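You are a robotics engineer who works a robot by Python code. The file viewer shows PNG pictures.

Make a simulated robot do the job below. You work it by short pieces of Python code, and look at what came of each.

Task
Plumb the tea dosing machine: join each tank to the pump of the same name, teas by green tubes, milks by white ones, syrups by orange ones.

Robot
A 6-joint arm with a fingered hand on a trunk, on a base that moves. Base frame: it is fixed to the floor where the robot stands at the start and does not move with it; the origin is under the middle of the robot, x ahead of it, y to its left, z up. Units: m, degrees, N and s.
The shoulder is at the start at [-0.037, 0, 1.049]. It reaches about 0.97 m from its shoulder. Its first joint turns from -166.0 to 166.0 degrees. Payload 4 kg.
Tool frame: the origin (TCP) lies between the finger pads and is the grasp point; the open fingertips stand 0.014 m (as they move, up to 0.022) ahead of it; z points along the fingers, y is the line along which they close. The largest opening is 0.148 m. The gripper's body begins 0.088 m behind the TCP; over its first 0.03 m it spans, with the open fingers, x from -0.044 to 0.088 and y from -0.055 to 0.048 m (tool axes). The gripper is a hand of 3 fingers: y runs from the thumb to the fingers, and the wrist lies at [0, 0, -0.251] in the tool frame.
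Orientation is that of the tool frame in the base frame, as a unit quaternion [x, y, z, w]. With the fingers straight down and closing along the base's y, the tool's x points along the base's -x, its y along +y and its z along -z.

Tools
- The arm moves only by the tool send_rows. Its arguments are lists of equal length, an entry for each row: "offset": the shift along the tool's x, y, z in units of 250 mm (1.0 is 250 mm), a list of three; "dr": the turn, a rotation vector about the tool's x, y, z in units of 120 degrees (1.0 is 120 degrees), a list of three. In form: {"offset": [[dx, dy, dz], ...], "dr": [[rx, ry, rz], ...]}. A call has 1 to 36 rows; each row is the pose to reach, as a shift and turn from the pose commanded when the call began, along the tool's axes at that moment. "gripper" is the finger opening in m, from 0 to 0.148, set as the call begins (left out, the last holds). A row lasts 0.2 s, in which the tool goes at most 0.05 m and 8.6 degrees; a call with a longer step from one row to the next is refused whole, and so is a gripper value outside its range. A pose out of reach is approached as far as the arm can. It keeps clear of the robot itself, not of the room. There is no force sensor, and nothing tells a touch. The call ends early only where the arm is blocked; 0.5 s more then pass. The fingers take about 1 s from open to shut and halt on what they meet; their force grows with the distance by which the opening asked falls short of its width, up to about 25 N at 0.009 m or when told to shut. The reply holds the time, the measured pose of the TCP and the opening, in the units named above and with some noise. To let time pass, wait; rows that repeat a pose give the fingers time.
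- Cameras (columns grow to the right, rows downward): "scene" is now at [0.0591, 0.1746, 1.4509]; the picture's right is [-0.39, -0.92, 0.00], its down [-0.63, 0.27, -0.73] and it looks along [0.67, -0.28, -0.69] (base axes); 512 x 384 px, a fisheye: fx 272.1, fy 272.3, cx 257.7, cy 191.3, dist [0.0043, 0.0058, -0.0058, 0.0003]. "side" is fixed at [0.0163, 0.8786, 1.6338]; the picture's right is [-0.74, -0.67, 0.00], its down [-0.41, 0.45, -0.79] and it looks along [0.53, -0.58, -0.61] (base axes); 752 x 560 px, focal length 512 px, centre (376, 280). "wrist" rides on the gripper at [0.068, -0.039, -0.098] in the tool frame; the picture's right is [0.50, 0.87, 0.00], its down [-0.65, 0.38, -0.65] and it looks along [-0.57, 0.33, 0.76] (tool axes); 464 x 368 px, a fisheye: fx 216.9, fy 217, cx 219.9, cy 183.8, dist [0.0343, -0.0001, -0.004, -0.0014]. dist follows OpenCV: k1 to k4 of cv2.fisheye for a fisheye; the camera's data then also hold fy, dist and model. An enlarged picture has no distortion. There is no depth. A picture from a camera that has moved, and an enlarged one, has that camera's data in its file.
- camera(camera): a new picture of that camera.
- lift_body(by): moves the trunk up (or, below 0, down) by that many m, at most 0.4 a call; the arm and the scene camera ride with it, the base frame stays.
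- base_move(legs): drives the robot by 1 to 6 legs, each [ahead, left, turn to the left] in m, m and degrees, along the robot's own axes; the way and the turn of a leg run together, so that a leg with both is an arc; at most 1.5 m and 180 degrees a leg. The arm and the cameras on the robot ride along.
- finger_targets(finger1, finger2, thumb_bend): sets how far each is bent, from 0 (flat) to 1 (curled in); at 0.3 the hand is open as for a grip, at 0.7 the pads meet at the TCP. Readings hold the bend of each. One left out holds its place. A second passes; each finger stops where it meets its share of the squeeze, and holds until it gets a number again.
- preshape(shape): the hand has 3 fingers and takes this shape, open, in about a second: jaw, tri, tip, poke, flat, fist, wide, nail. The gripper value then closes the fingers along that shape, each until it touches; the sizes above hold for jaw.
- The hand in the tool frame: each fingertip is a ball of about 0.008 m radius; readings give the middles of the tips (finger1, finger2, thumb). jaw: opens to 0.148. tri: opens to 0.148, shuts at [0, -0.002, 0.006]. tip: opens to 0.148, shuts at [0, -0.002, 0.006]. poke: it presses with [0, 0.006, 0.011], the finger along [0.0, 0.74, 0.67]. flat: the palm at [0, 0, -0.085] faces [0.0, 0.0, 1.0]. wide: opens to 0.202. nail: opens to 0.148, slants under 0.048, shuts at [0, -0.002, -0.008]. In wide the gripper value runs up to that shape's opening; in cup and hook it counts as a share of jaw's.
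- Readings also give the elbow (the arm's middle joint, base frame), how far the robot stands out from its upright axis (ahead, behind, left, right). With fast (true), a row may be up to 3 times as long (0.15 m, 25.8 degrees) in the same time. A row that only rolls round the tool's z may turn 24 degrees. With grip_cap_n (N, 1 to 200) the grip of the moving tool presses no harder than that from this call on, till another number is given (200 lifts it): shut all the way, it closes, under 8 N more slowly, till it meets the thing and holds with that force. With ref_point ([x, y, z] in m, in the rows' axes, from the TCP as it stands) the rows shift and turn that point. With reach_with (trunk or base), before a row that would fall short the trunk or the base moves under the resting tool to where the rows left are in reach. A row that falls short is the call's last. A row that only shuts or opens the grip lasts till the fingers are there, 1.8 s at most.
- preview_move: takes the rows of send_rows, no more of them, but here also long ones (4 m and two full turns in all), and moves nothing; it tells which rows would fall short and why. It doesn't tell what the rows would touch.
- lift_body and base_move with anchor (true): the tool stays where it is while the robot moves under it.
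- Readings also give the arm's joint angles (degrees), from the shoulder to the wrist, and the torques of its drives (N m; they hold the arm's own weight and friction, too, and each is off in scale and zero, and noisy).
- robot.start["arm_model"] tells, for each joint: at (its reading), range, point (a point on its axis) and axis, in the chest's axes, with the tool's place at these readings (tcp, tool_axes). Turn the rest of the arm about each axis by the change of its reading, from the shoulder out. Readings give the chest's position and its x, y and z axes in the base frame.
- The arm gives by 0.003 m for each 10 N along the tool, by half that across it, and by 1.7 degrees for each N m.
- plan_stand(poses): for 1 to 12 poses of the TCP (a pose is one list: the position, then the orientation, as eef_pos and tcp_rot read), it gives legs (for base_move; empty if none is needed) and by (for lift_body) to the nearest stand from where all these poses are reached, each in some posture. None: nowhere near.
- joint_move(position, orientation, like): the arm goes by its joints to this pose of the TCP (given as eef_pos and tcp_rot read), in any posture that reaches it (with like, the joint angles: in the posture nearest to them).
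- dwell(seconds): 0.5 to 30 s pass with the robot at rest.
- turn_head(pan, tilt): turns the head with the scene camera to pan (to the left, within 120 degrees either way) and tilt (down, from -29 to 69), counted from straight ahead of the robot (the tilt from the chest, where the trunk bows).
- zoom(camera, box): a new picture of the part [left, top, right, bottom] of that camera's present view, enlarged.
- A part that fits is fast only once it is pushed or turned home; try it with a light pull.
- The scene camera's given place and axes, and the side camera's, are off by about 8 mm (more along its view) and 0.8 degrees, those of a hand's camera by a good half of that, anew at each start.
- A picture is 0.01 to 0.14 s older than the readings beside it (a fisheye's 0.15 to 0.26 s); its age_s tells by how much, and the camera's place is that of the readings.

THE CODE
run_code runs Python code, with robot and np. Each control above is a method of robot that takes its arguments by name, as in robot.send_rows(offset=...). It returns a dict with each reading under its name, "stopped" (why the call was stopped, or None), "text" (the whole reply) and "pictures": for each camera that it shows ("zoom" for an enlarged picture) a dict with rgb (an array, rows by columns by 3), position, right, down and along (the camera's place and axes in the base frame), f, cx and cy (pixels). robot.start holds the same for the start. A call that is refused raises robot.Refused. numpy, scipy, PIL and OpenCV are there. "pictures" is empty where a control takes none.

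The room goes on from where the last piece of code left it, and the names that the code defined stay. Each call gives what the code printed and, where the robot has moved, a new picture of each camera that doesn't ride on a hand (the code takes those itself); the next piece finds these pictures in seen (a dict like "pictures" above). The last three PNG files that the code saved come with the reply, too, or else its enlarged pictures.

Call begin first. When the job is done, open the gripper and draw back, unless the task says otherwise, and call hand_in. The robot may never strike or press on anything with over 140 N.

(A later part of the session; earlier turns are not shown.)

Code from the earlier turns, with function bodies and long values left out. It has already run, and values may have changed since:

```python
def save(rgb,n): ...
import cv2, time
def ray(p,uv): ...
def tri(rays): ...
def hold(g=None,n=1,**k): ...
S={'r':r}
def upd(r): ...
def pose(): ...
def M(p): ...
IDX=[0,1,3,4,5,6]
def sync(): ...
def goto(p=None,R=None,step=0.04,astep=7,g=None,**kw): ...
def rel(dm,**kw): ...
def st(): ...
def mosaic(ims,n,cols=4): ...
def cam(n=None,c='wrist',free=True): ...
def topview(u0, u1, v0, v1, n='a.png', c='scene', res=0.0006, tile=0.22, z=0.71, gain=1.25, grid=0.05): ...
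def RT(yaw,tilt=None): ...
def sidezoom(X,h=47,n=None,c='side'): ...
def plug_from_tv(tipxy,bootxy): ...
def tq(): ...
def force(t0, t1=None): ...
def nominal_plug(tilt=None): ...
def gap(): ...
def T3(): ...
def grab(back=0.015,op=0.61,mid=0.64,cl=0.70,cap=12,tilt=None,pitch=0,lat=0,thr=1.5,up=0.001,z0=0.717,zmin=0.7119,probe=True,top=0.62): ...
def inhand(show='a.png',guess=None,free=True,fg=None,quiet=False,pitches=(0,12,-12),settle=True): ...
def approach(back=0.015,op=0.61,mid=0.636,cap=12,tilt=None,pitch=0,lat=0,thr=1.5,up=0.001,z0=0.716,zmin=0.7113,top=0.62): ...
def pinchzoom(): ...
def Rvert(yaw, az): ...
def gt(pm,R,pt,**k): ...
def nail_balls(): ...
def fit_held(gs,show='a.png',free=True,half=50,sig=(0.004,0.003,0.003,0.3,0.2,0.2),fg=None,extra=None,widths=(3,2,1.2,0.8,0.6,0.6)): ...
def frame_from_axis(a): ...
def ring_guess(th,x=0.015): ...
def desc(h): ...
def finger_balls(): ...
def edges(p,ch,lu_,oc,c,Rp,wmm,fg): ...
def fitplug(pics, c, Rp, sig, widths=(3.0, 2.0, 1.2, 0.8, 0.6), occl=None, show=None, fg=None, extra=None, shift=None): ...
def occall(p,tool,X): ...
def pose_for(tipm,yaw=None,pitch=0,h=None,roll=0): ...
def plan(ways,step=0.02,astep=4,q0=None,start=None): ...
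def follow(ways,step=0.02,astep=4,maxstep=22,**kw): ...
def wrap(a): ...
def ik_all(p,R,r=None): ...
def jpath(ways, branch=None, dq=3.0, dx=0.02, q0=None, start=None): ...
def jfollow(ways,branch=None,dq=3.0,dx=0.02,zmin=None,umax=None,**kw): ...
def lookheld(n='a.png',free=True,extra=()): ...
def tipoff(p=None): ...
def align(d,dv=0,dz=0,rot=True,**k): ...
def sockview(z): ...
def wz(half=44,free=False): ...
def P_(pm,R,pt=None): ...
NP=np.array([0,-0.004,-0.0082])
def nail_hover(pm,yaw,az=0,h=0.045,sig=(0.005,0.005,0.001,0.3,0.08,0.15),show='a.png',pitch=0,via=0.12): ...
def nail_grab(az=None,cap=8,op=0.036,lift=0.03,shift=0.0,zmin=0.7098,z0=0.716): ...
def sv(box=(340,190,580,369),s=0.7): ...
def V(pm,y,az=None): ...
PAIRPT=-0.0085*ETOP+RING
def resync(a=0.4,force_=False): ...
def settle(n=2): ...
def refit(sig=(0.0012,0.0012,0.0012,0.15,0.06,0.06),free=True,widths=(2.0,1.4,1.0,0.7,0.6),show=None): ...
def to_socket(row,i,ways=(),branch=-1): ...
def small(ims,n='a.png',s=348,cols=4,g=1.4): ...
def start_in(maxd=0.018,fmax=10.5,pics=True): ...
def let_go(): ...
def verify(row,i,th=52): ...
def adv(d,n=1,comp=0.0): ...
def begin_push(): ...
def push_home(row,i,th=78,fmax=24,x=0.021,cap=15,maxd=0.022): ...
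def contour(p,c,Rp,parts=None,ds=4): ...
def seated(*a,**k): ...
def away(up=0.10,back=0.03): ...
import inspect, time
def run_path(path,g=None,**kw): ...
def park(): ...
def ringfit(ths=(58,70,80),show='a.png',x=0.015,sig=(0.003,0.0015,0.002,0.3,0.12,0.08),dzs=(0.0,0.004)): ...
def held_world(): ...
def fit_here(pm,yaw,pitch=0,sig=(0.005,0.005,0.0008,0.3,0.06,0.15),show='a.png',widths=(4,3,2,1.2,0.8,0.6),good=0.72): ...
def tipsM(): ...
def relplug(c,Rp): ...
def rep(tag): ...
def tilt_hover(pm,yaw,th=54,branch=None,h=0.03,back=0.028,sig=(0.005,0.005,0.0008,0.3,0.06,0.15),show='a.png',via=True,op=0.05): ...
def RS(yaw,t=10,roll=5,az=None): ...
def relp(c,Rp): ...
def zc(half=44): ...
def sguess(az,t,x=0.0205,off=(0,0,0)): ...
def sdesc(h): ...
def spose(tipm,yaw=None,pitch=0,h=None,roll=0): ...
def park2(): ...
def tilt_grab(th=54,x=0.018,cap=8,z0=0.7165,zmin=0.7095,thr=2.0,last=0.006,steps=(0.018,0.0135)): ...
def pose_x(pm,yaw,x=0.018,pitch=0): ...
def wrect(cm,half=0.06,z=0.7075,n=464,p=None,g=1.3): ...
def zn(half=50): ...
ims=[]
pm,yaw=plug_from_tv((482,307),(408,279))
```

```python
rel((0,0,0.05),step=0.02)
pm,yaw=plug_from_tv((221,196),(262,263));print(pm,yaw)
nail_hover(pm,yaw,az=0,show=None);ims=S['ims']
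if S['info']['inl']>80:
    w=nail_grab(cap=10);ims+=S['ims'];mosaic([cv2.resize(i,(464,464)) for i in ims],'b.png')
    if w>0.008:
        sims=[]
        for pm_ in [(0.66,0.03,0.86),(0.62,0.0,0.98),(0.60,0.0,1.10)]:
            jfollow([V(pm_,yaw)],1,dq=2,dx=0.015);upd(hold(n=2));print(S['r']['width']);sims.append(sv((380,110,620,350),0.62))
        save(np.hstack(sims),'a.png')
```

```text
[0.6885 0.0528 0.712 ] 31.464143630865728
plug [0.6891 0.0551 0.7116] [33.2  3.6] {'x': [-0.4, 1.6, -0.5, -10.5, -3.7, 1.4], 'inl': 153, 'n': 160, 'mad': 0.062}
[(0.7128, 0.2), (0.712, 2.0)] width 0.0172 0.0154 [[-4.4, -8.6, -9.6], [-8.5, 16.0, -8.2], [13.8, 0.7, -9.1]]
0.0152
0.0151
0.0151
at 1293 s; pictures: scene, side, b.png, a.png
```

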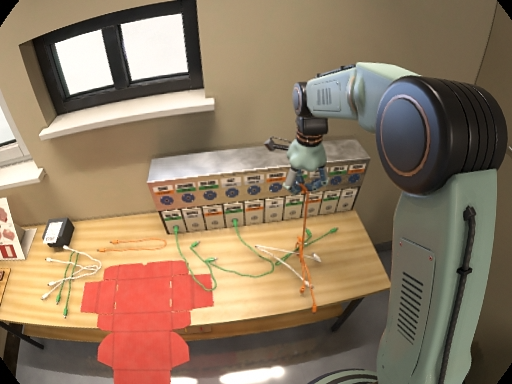

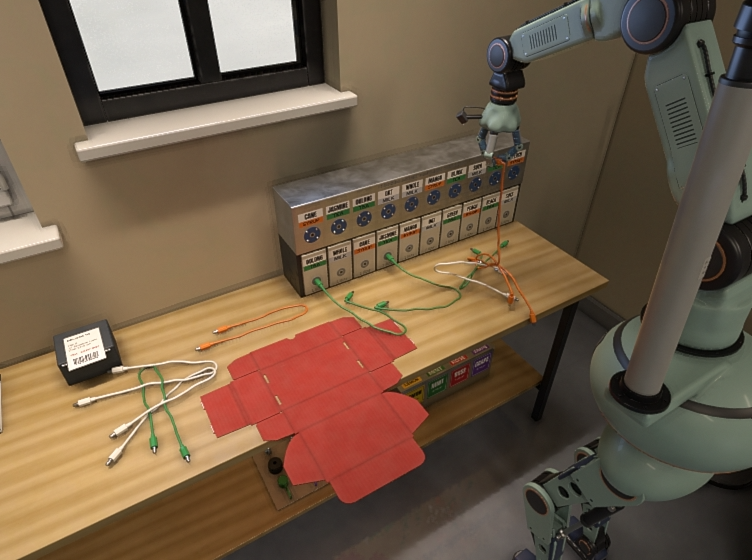

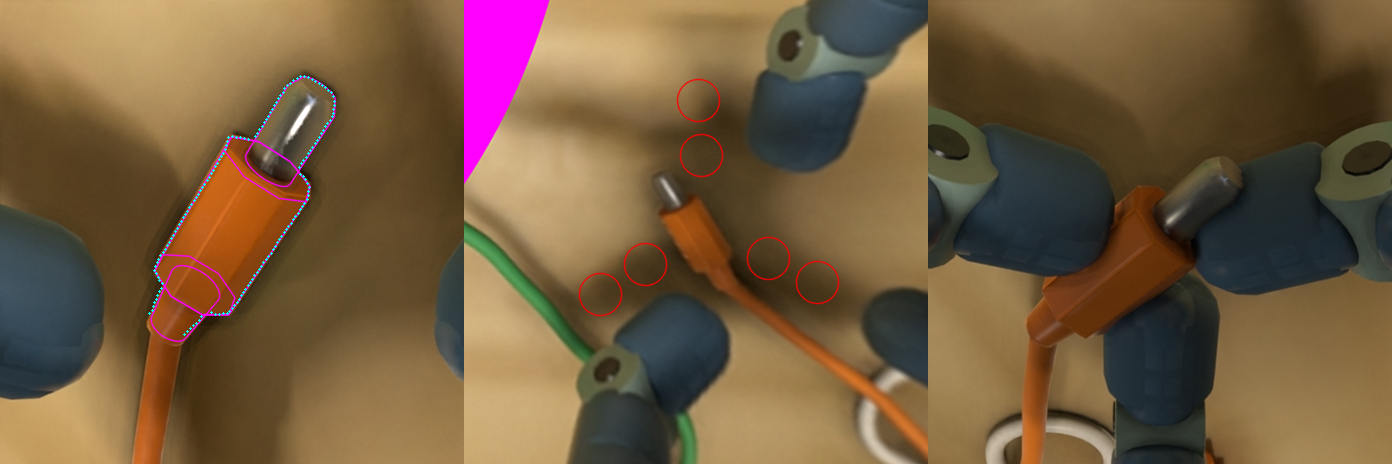

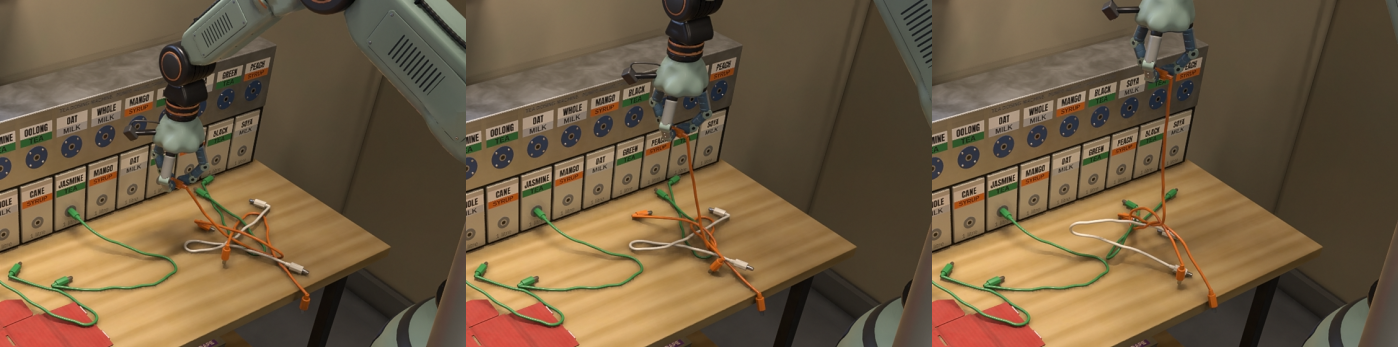

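```python
sims=[]
for pm_ in [(0.61,0.0,1.17),(0.62,0.0,1.24),(0.62,0.0,1.32)]:
    jfollow([V(pm_,yaw)],1,dq=1.5,dx=0.01);upd(hold(n=3));print(S['r']['width']);sims.append(sv((380,110,620,350),0.62))
save(np.hstack(sims),'a.png')
```

```text
0.0155
0.0156
0.0157
at 1304 s; pictures: scene, side, a.png
```

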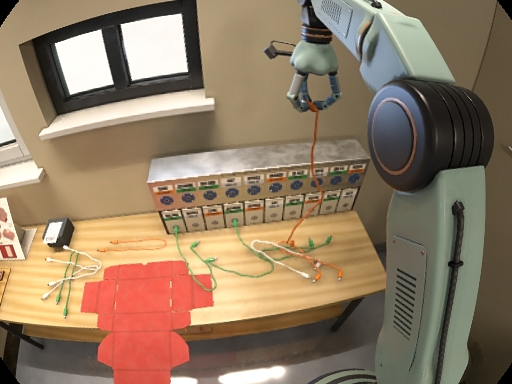

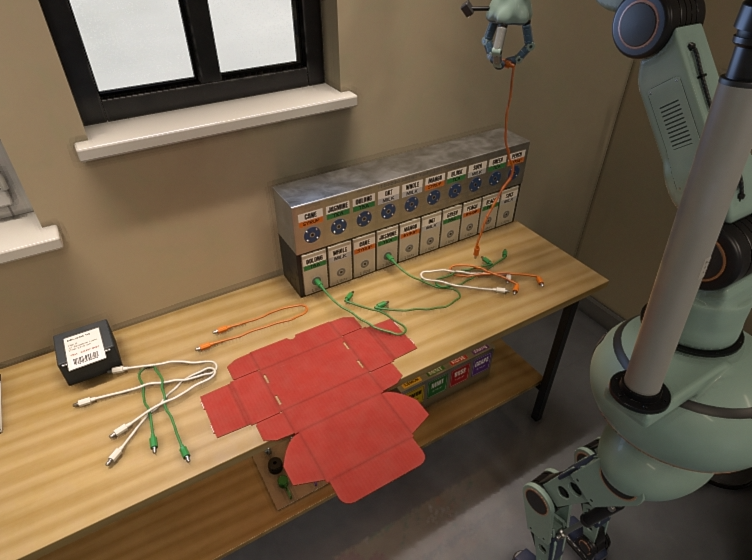

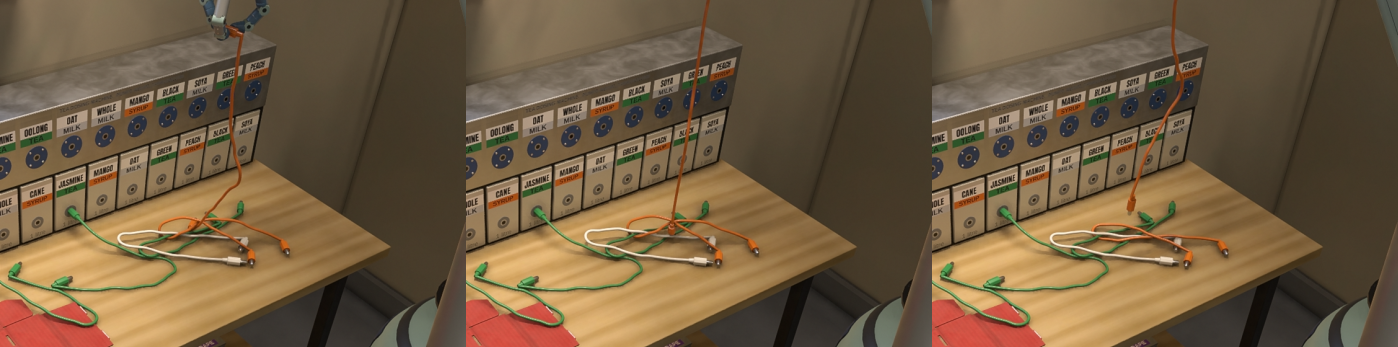

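```python
topview(0.36,0.83,-0.38,0.62,res=0.0008);
```

```text
at 1307 s; pictures: a.png
```

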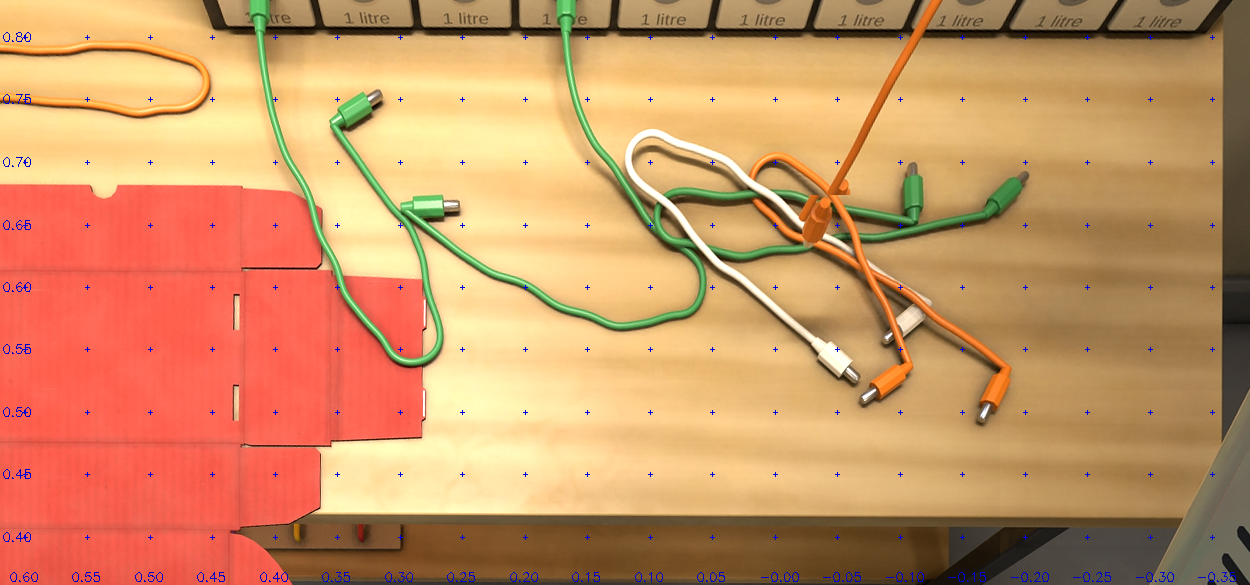

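```python
ps=cam(c='scene');pd=cam(c='side');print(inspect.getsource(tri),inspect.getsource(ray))
for a,b in [((316,112),(513,66)),((322,197),(508,185)),((290,243),(477,252))]:
    print(tri([(ps['position'],ray(ps,a)),(pd['position'],ray(pd,b))]))
    
```

```text
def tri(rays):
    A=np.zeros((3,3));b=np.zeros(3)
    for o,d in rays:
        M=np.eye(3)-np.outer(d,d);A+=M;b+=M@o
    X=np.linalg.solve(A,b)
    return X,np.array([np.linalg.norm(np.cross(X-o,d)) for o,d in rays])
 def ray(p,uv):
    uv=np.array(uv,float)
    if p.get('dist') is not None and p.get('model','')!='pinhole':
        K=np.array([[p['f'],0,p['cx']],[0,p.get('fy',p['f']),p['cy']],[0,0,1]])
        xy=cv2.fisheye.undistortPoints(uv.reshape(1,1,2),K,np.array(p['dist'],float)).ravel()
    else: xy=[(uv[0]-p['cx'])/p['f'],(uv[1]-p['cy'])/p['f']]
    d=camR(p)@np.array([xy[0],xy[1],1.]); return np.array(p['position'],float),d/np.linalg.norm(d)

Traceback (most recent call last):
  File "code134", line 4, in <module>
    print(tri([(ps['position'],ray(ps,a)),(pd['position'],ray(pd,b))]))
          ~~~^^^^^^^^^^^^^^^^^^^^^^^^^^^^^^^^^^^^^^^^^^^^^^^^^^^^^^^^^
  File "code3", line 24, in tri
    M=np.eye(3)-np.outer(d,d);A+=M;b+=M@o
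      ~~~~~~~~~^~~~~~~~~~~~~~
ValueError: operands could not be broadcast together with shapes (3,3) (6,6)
at 1308 s; pictures: none, as the robot has not moved
```

```python
for a,b in [((316,112),(513,66)),((312,168),(505,140)),((322,197),(508,185)),((290,243),(477,252))]:
    X,e=tri([ray(ps,a),ray(pd,b)]);print(M(X).round(3),e.round(3))
save(np.hstack([cv2.resize(ps['rgb'][90:290,230:380],None,fx=3,fy=3),cv2.resize(pd['rgb'][50:290,410:590],None,fx=2.5,fy=2.5)]),'a.png')
```

```text
[ 0.591 -0.005  1.318] [0. 0.]
[ 0.605 -0.026  1.147] [0.006 0.006]
[ 0.635 -0.092  0.998] [0.009 0.009]
[ 0.614 -0.001  0.822] [0.004 0.004]
at 1308 s; pictures: a.png
```

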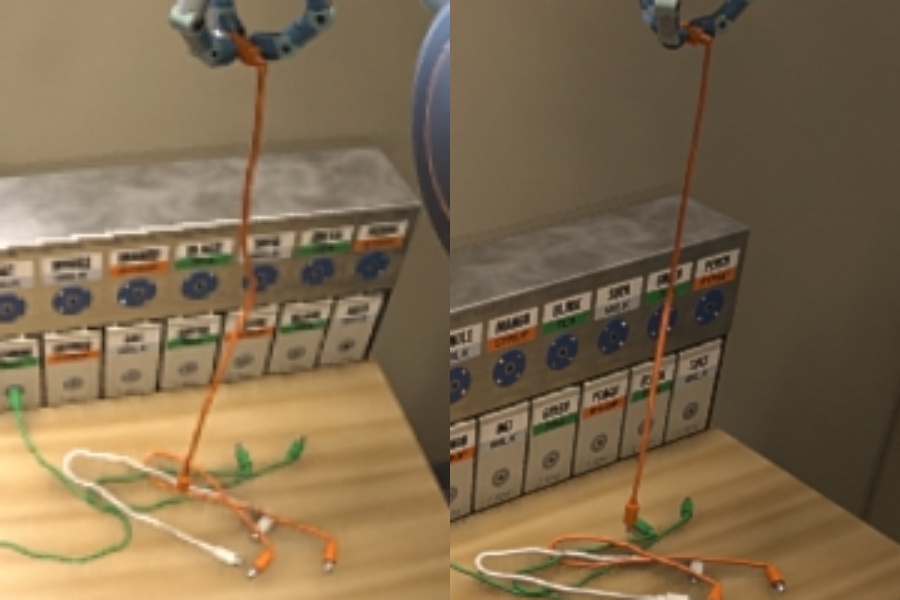

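```python
sims=[]
jfollow([V((0.52,0.16,1.32),20)],1,dq=1.5,dx=0.012);upd(robot.dwell(seconds=2))
for pm_,yw in [((0.53,0.17,1.20),20),((0.60,0.20,1.03),10),((0.67,0.21,0.87),5)]:
    jfollow([V(pm_,yw)],1,dq=1.5,dx=0.012);upd(hold(n=2));print(S['r']['width']);sims.append(sv((310,150,550,390),0.62))
save(np.hstack(sims),'a.png')
```

```text
0.0161
0.0161
0.0161
at 1329 s; pictures: scene, side, a.png
```

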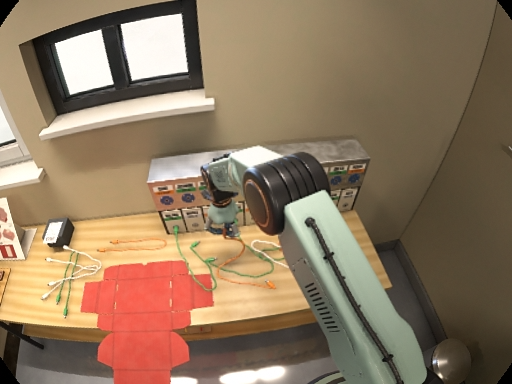

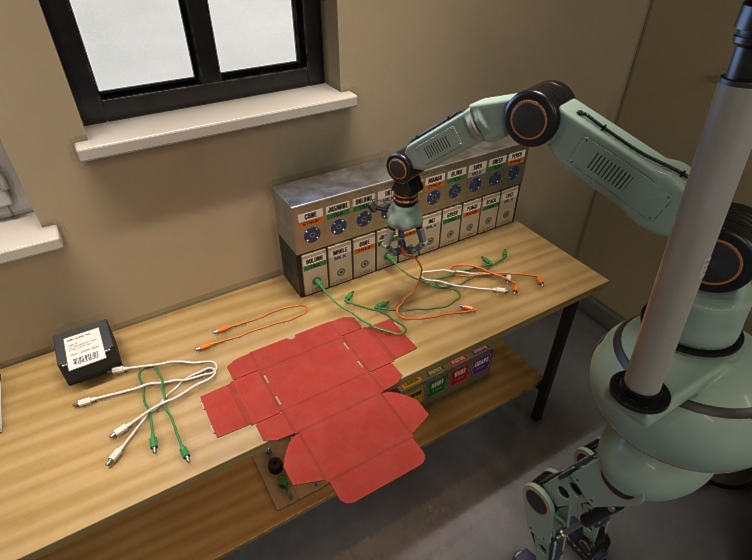

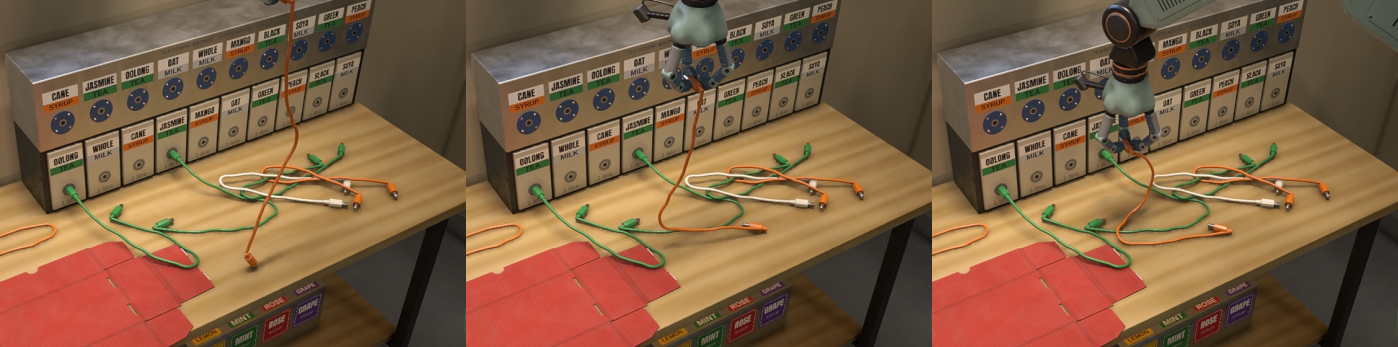

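```python
def nail_put(pm,yaw,zmin=0.711,thr=1.5):
    pm=np.array([pm[0],pm[1],0.745]);jfollow([V(pm,yaw)],1,dq=1.8,dx=0.014);pm[2]=0.724;goto(*V(pm,yaw),step=0.006);upd(hold(n=2));t0=tq()
    for z in np.arange(0.722,zmin,-0.0015):
        pm[2]=z;goto(*V(pm,yaw));upd(hold(n=1))
        if force(t0)[2]>thr: break
    rel((0,0,0.0008));upd(hold(0.024,n=2));upd(hold(0.042,n=2));rel((0,0,0.045),step=0.01);upd(hold(0.046,n=2));print('put at',z)
    p=cam();im=wrect(pm,0.085,0.712,p=p);return im
im=nail_put((0.683,0.198),0);save(im,'a.png')
```

```text
put at 0.7145000000000002
at 1344 s; pictures: scene, side, a.png
```

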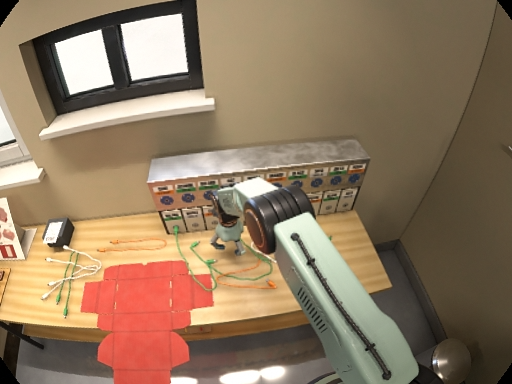

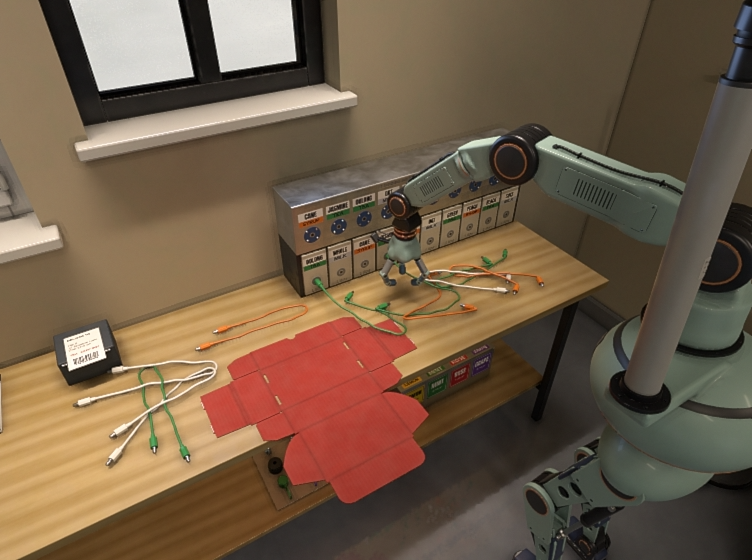

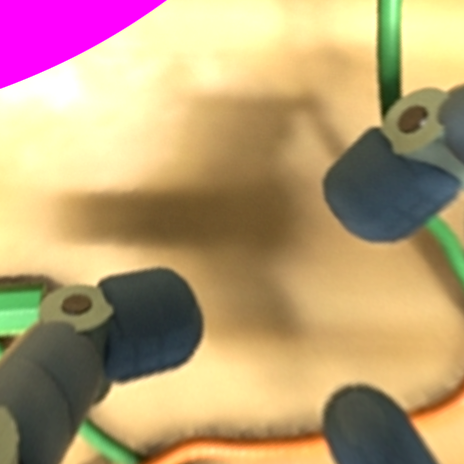

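```python
rel((-0.02,0,0.08),step=0.02);jfollow([P_((0.58,0.0,1.0),RT(0,10))],1,dq=3.8,dx=0.035);park2();topview(0.36,0.83,-0.30,0.45,res=0.0007);
```

```text
at 1352 s; pictures: scene, side, a.png
```

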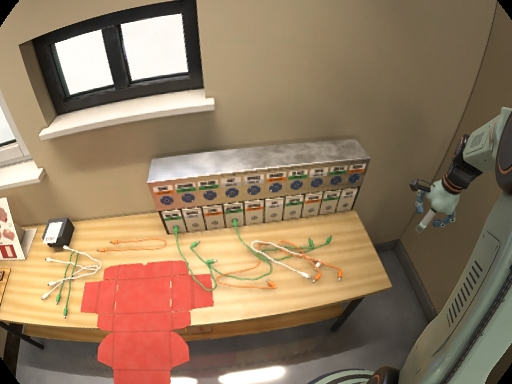

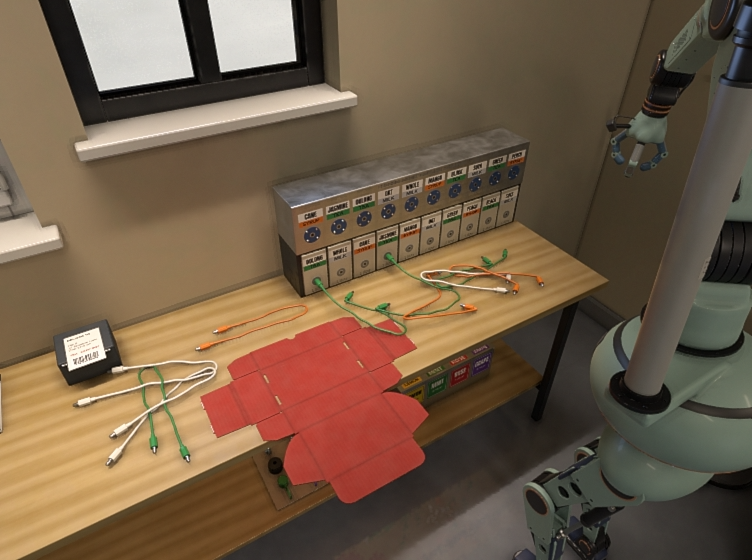

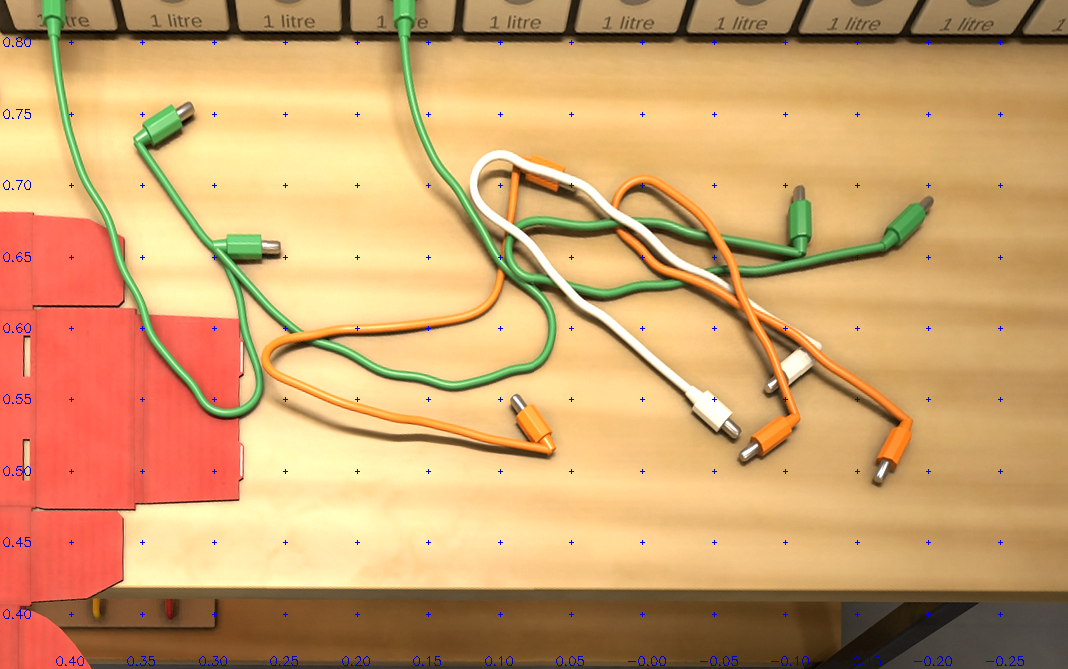

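```python
pm,yaw=plug_from_tv((740,437),(690,391));print(pm,yaw)
nail_hover(pm,yaw,az=180,show=None);ims=S['ims'];mosaic(ims,'a.png');st()
```

```text
[ 0.5432 -0.0472  0.712 ] -132.61405596961117
plug [ 0.5417 -0.0472  0.7145] [-131.1   -3.1] {'x': [-1.1, -1.1, 2.6, -4.7, 3.0, 1.6], 'inl': 165, 'n': 167, 'mad': 0.101}
t 1357.4 M [ 0.5475 -0.0484  0.7493] q [5.5, 55.3, 0.0, 101.5, 0.7, 18.5, 36.5] w 0.0471 err [1.31 1.49 0.5 ] [-0.32  0.07 -0.09]
at 1357 s; pictures: scene, side, a.png
```

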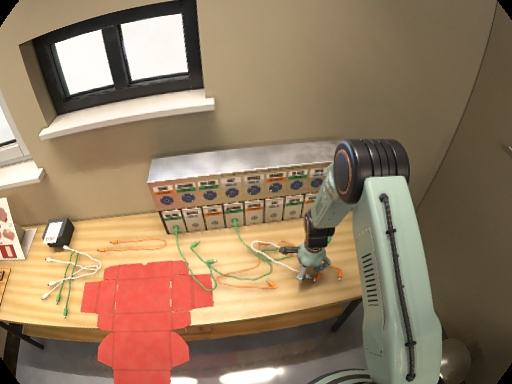

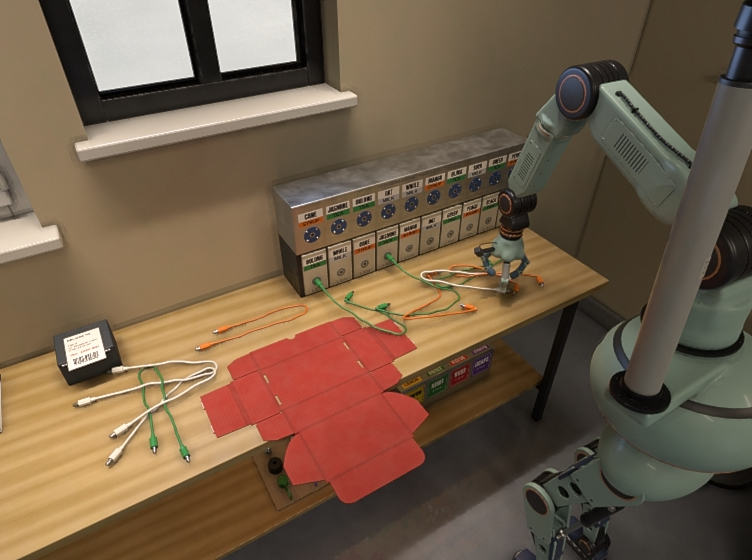

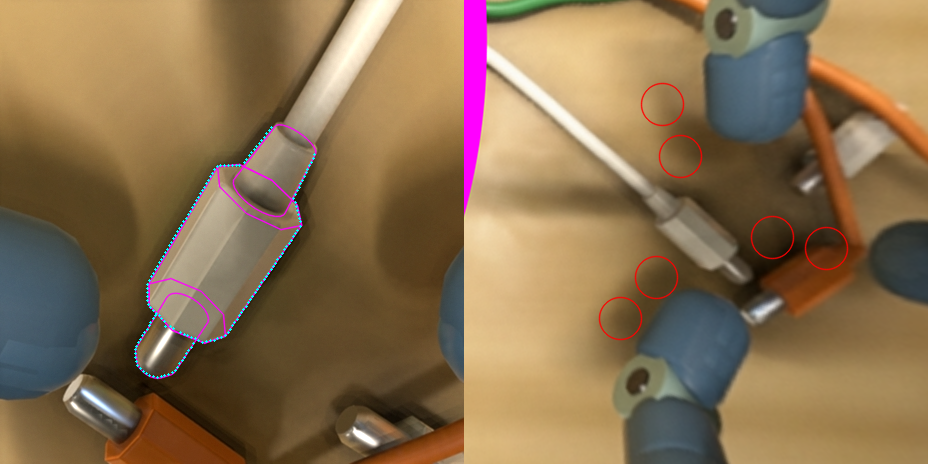

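```python
c,Rp=S['tp'];c=c.copy();c[2]=0.7125;S['tp']=(c,Rp)
w=nail_grab(cap=10,shift=0.006,op=0.03);ims=S['ims']+[sidezoom(pose()[0],24)['rgb'][48:512,144:608]];mosaic([cv2.resize(i,(464,464)) for i in ims],'b.png')
def lift_out(pts,yaw,box=(380,110,620,350)):
    sims=[]
    for pm_ in pts:
        yw=pm_[3] if len(pm_)>3 else yaw
        jfollow([V(pm_[:3],yw)],1,dq=1.8,dx=0.012);upd(hold(n=2));print(round(S['r']['width'],4),end=' ');sims.append(sv(box,0.62))
        if S['r']['width']<0.006: print('LOST');break
    save(np.hstack(sims[-3:]),'a.png')
if w>0.008: lift_out([(0.57,-0.03,0.86),(0.61,-0.02,1.0),(0.63,-0.03,1.15),(0.63,-0.05,1.32)],yaw)
```

```text
[(0.7125, 0.9), (0.7117, 2.9)] width 0.0169 0.0134 [[-4.2, -11.4, -9.9], [-8.3, 14.7, -7.9], [11.1, -1.6, -9.4]]
0.0134 0.0134 0.0114 0.0097
at 1389 s; pictures: scene, side, b.png, a.png
```

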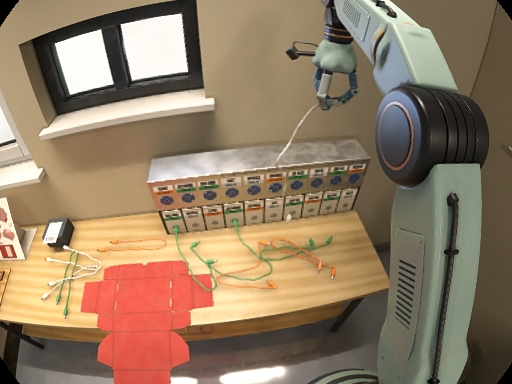

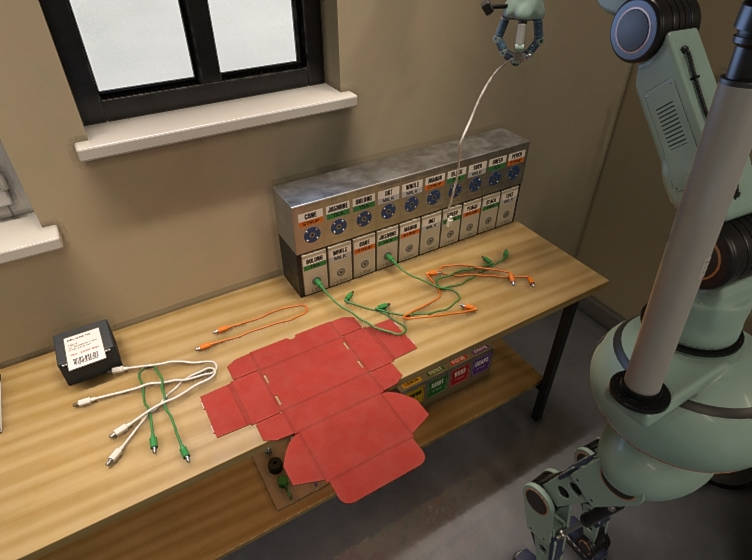

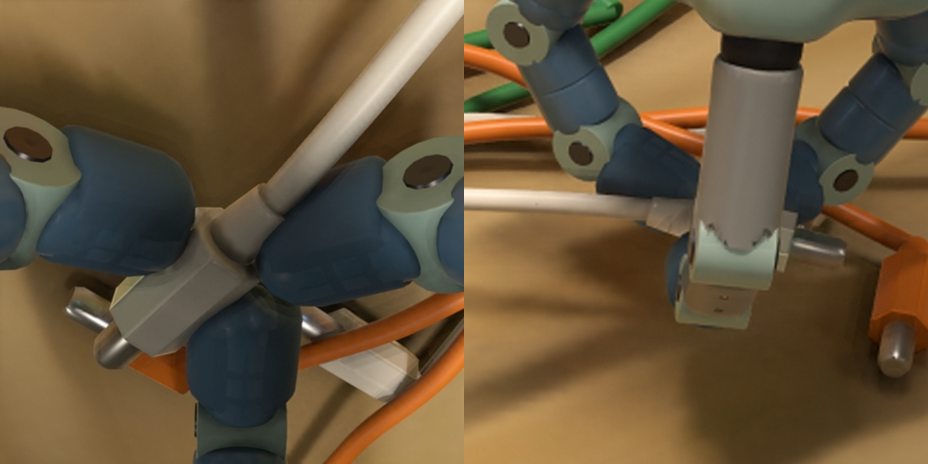

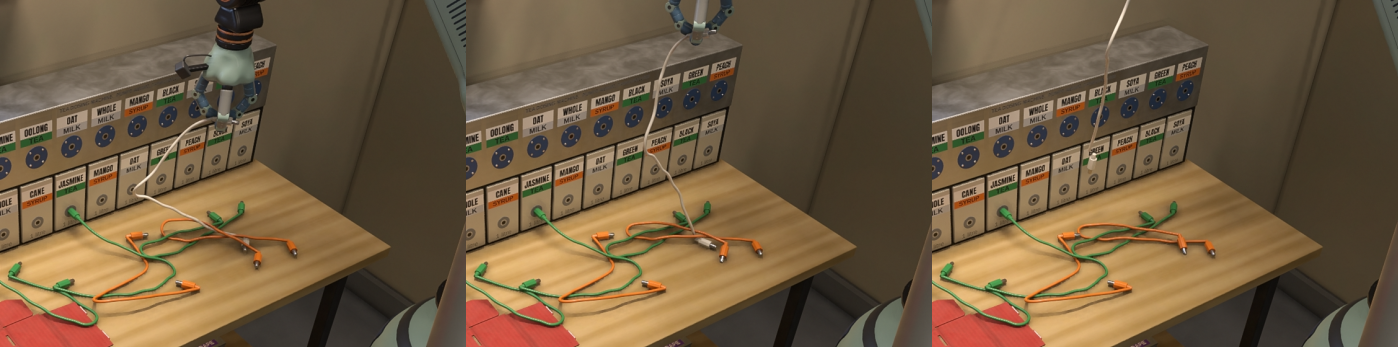

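```python
lift_out([(0.62,-0.24,1.27,-60),(0.63,-0.25,1.12,-30),(0.64,-0.26,0.97,-20),(0.66,-0.265,0.85,-15)],yaw,box=(400,130,640,370))
```

```text
0.0113 0.011 0.0111 0.0111
at 1410 s; pictures: scene, side, a.png
```

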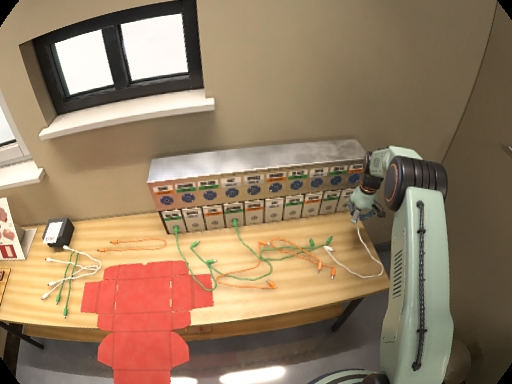

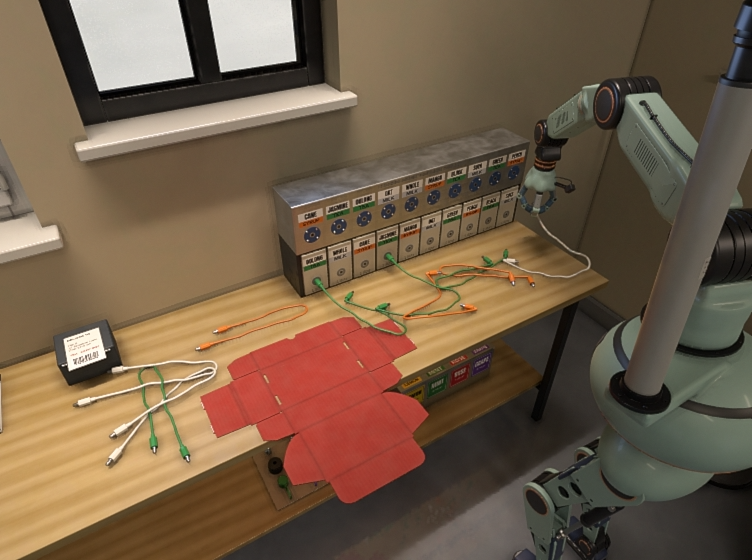

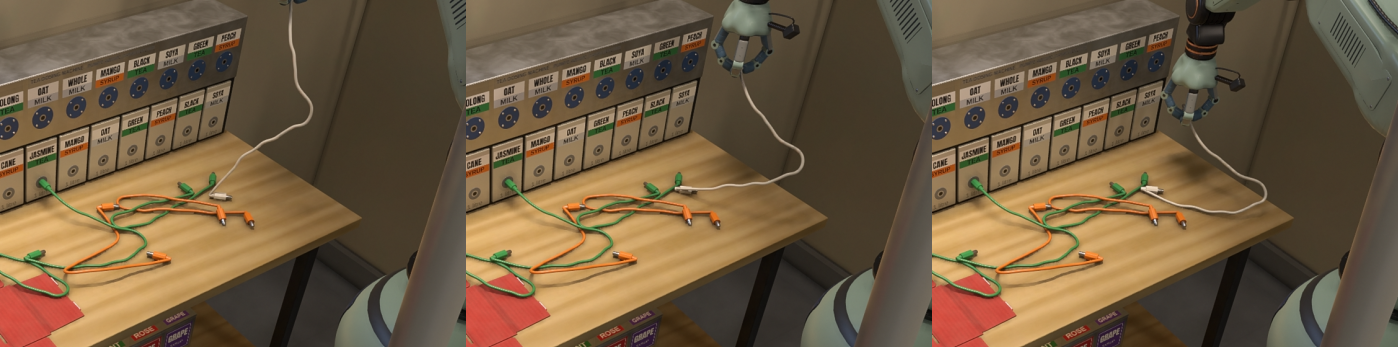

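```python
im=nail_put((0.705,-0.275),0);save(im,'a.png');st()
```

```text
put at 0.7115000000000004
t 1427.0 M [ 0.7022 -0.2702  0.7529] q [22.5, 83.2, 0.0, 32.5, 2.1, 60.2, -113.3] w 0.0468 err [-2.83  0.78  3.8 ] [ 0.11  0.02 -0.21]
at 1427 s; pictures: scene, side, a.png
```

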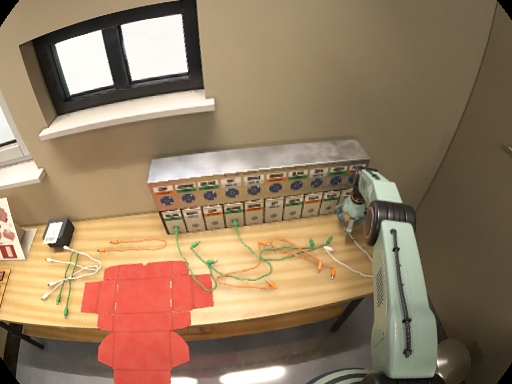

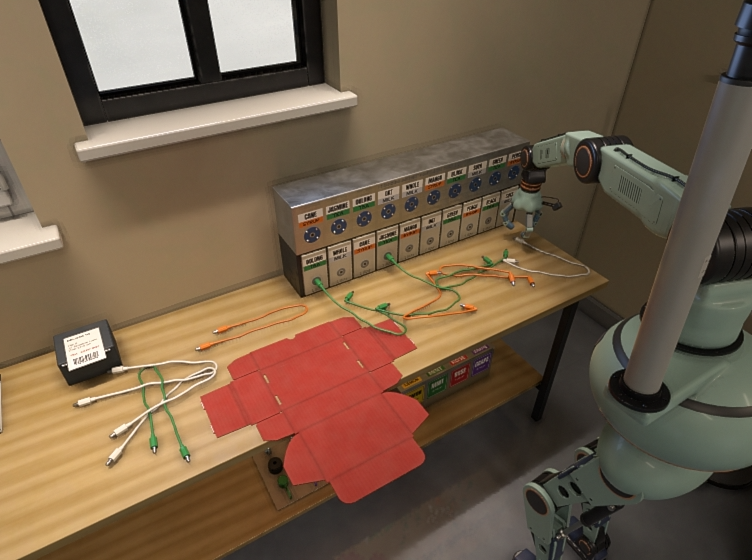

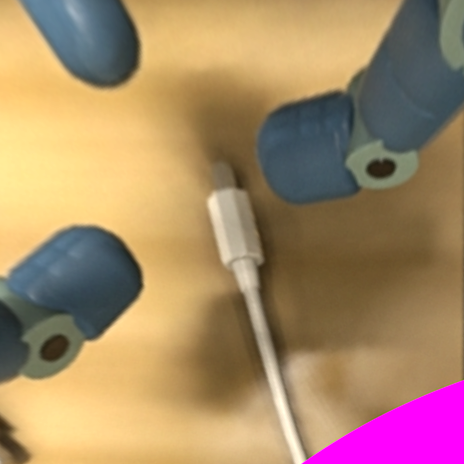

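```python
pm,yaw=plug_from_tv((220,163),(250,291));print(pm,yaw)
for nm,pm_,yw,t in [('grasp',pm,yaw,38),('T9',(0.77,-0.299,0.7525),0,44),('T9h',(0.78,-0.299,0.7525),0,78),('T8',(0.77,-0.221,0.7525),0,44),('T4',(0.77,0.091,0.7525),0,44),('P9',(0.77,-0.299,0.904),0,44),('P7',(0.77,-0.143,0.904),0,44),('P5',(0.77,0.013,0.904),0,44)]:
    print(nm,[np.round(q[IDX]).tolist() for q in ik_all(*P_(pm_,RT(yw,t),PAIRPT))])
```

```text
[ 0.7025 -0.2771  0.712 ] 13.190610712206839
grasp [[31.0, 75.0, 70.0, 88.0, 28.0, -64.0], [31.0, 75.0, 70.0, -92.0, -28.0, 116.0]]
T9 [[28.0, 75.0, 63.0, 99.0, 21.0, -59.0], [28.0, 75.0, 63.0, -81.0, -21.0, 121.0]]
T9h [[31.0, 89.0, 61.0, 143.0, 58.0, -102.0], [31.0, 89.0, 61.0, -37.0, -58.0, 78.0]]
T8 [[22.0, 71.0, 74.0, 125.0, 20.0, -81.0], [22.0, 71.0, 74.0, -55.0, -20.0, 99.0]]
T4 [[-9.0, 68.0, 83.0, 20.0, -21.0, 47.0], [-9.0, 68.0, 84.0, -160.0, 21.0, -133.0]]
P9 [[29.0, 57.0, 75.0, 80.0, 22.0, -39.0], [29.0, 57.0, 75.0, -100.0, -22.0, 141.0]]
P7 [[15.0, 49.0, 91.0, 125.0, 13.0, -75.0], [15.0, 49.0, 91.0, -55.0, -13.0, 105.0]]
P5 [[-1.0, 47.0, 95.0, 5.0, -11.0, 56.0]]
at 1427 s; pictures: none, as the robot has not moved
```

```python
def pick(pm,yaw,branch=-1,th=38,x=0.0205,cap=10,via=True,op=0.05,need=0.6,lift=0.02):
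    tilt_hover(pm,yaw,th=th,branch=branch,via=via,show=None,op=op);ims=list(S['ims']);S['pims']=ims
    if S['info']['inl']<need*S['info']['n'] or S['info']['inl']<55: small(ims,s=464,g=1);print('poor fit');return False
    return pick2(th,x,cap,lift)
def pick2(th=38,x=0.0205,cap=10,lift=0.02):
    ims=S['pims']=list(S['ims'])
    S['h']=(PAIRPT+x*nominal_plug(th)[1][:,0],nominal_plug(th)[1])
    tilt_grab(th=th,x=x,cap=cap,steps=(0.018,),last=0.0);rel((0,0,0.008),step=0.002);rel((0,0,lift-0.008),step=0.005)
    ringfit(ths=(th+2,th+12),x=x-0.003,dzs=(0.002,0.0045),show=None);ims+=S['ims'];small(ims,s=464,g=1)
    ok=gap()>22 and S['info']['inl']>45;print('held',ok,gap());return ok
sync();rel((-0.03,0.01,0.05),step=0.02)
if pick(pm,yaw):
    to_socket('T',9);small(S['pims']+S['ims'],g=1)
```

```text
plug [ 0.7014 -0.2746  0.7129] [12.3 -4.3] {'x': [-0.5, 2.7, 0.9, -6.2, 4.3, -0.6], 'inl': 118, 'n': 142, 'mad': 0.124}
[(0.7149, 1.0), (0.7141, 1.5), (0.7133, 4.3), (0.018, 0.7127, 2.8)] shut [ 0.5 -1.1  3.8] 0.016 [[-18.8, -11.7, 7.7], [-21.1, 12.0, 4.8], [-12.1, -0.5, 16.8]] 24.0
eff tilt 41.4 side -3.8 tip [12.3  8.7 31.5] fingers [[-18.5, -11.7, 6.4], [-20.9, 10.8, 5.3], [-10.5, 0.8, 17.2]] {'x': [-1.0, 0.0, -4.0, 20.5, 0.7, -4.0], 'inl': 67, 'n': 98, 'mad': 0.098} 0.0149
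held True 22.7
t 1459.2 M [ 0.7464 -0.2988  0.7676] q [30.0, 72.5, 0.0, 67.8, -86.9, -23.2, 121.9] w 0.0143 err [-0.58  0.49  0.8 ] [-0.03 -0.07 -0.06]
refit eff tilt 38.9 side -0.2 tip [14.3  8.  31.3] fingers [[-19.0, -11.6, 7.6], [-20.8, 11.4, 5.8], [-10.6, 0.7, 17.2]] 69 90 0.076 23.1
sockets ['T9'] off [0.3 0.2 0.2] res 0.0
refit eff tilt 37.4 side 1.5 tip [15.2  7.3 31.1] fingers [[-19.3, -11.5, 8.0], [-20.5, 11.4, 6.2], [-10.6, -0.3, 16.6]] 77 95 0.068 23.1
sockets ['T9'] off [ 0.3 -0.   0.2] res 0.0
tipoff [-10.5   0.6  -0.3]
at 1461 s; pictures: scene, side, a.png
```

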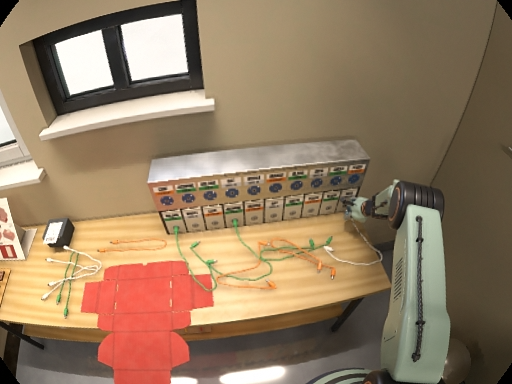

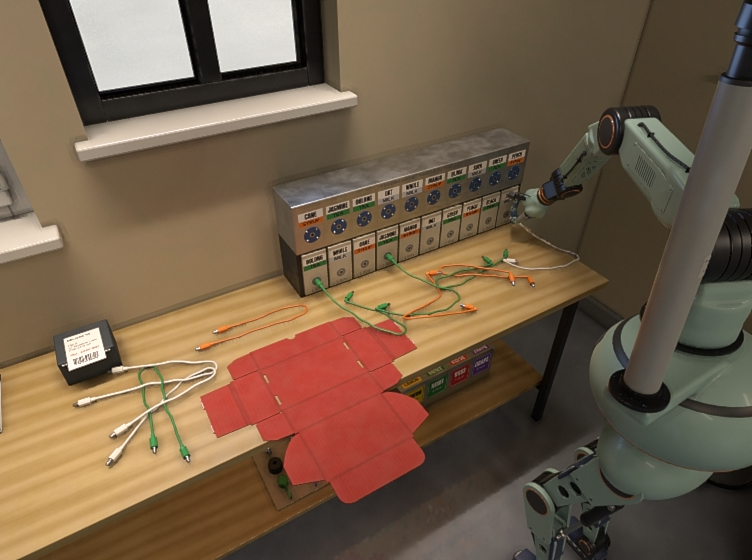

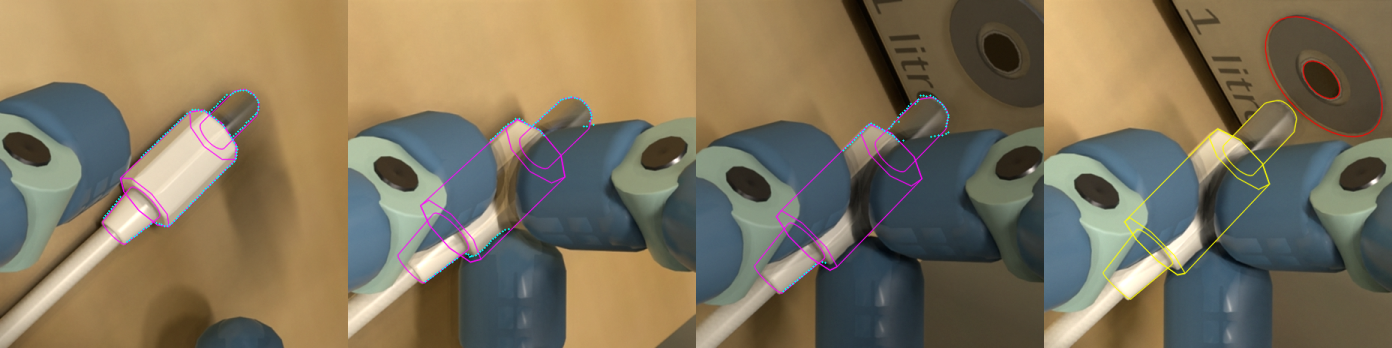

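```python
def start_in(maxd=0.016,fmax=10.5,pics=True):
    align(0.003,rot=False);begin_push();ims=[wz()['rgb']];fm=0
    while S['tot']<maxd-1e-6:
        F=adv(0.002,comp=0.0003);fm=max(fm,-F[0])
        if pics and round(S['tot']*1000) in(6,10): ims.append(wz()['rgb'])
        if -F[0]>fmax or gap()<20: break
    ims.append(wz()['rgb']);print(S['log'],T3(),gap());return ims
small(start_in())
```

```text
[(2, 1.3, -0.3, 0.3, 0.4), (4, 4.4, -0.8, 0.3, 0.5), (6, 5.5, -0.8, 0.4, 0.6)] [[-3.6, -7.2, 6.8], [-4.4, 6.9, 6.7], [7.9, -0.4, 7.2]] 14.1
at 1465 s; pictures: scene, side, a.png
```

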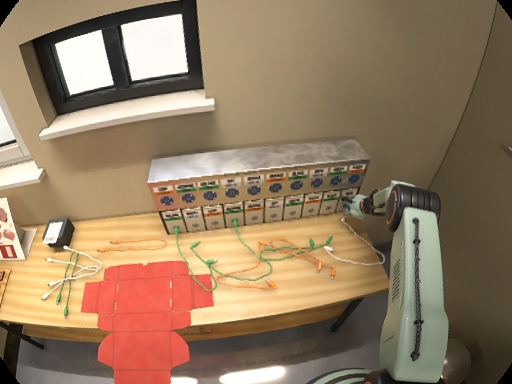

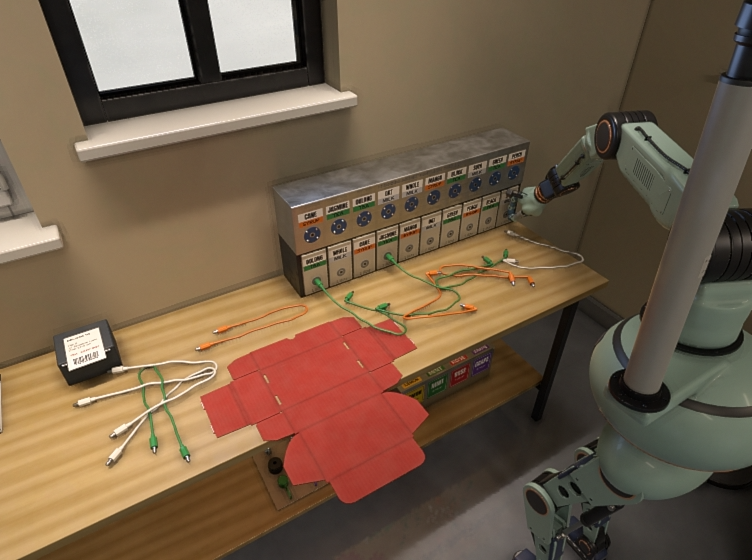

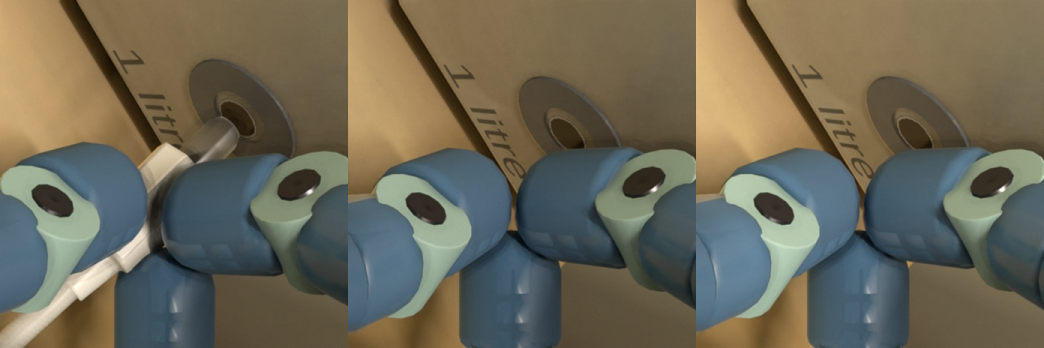

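```python
rel((-0.035,0,0.01),step=0.01);upd(hold(0.05,n=3));save(wrect((0.75,-0.29),0.07,0.712),'a.png')
```

```text
at 1468 s; pictures: scene, side, a.png
```

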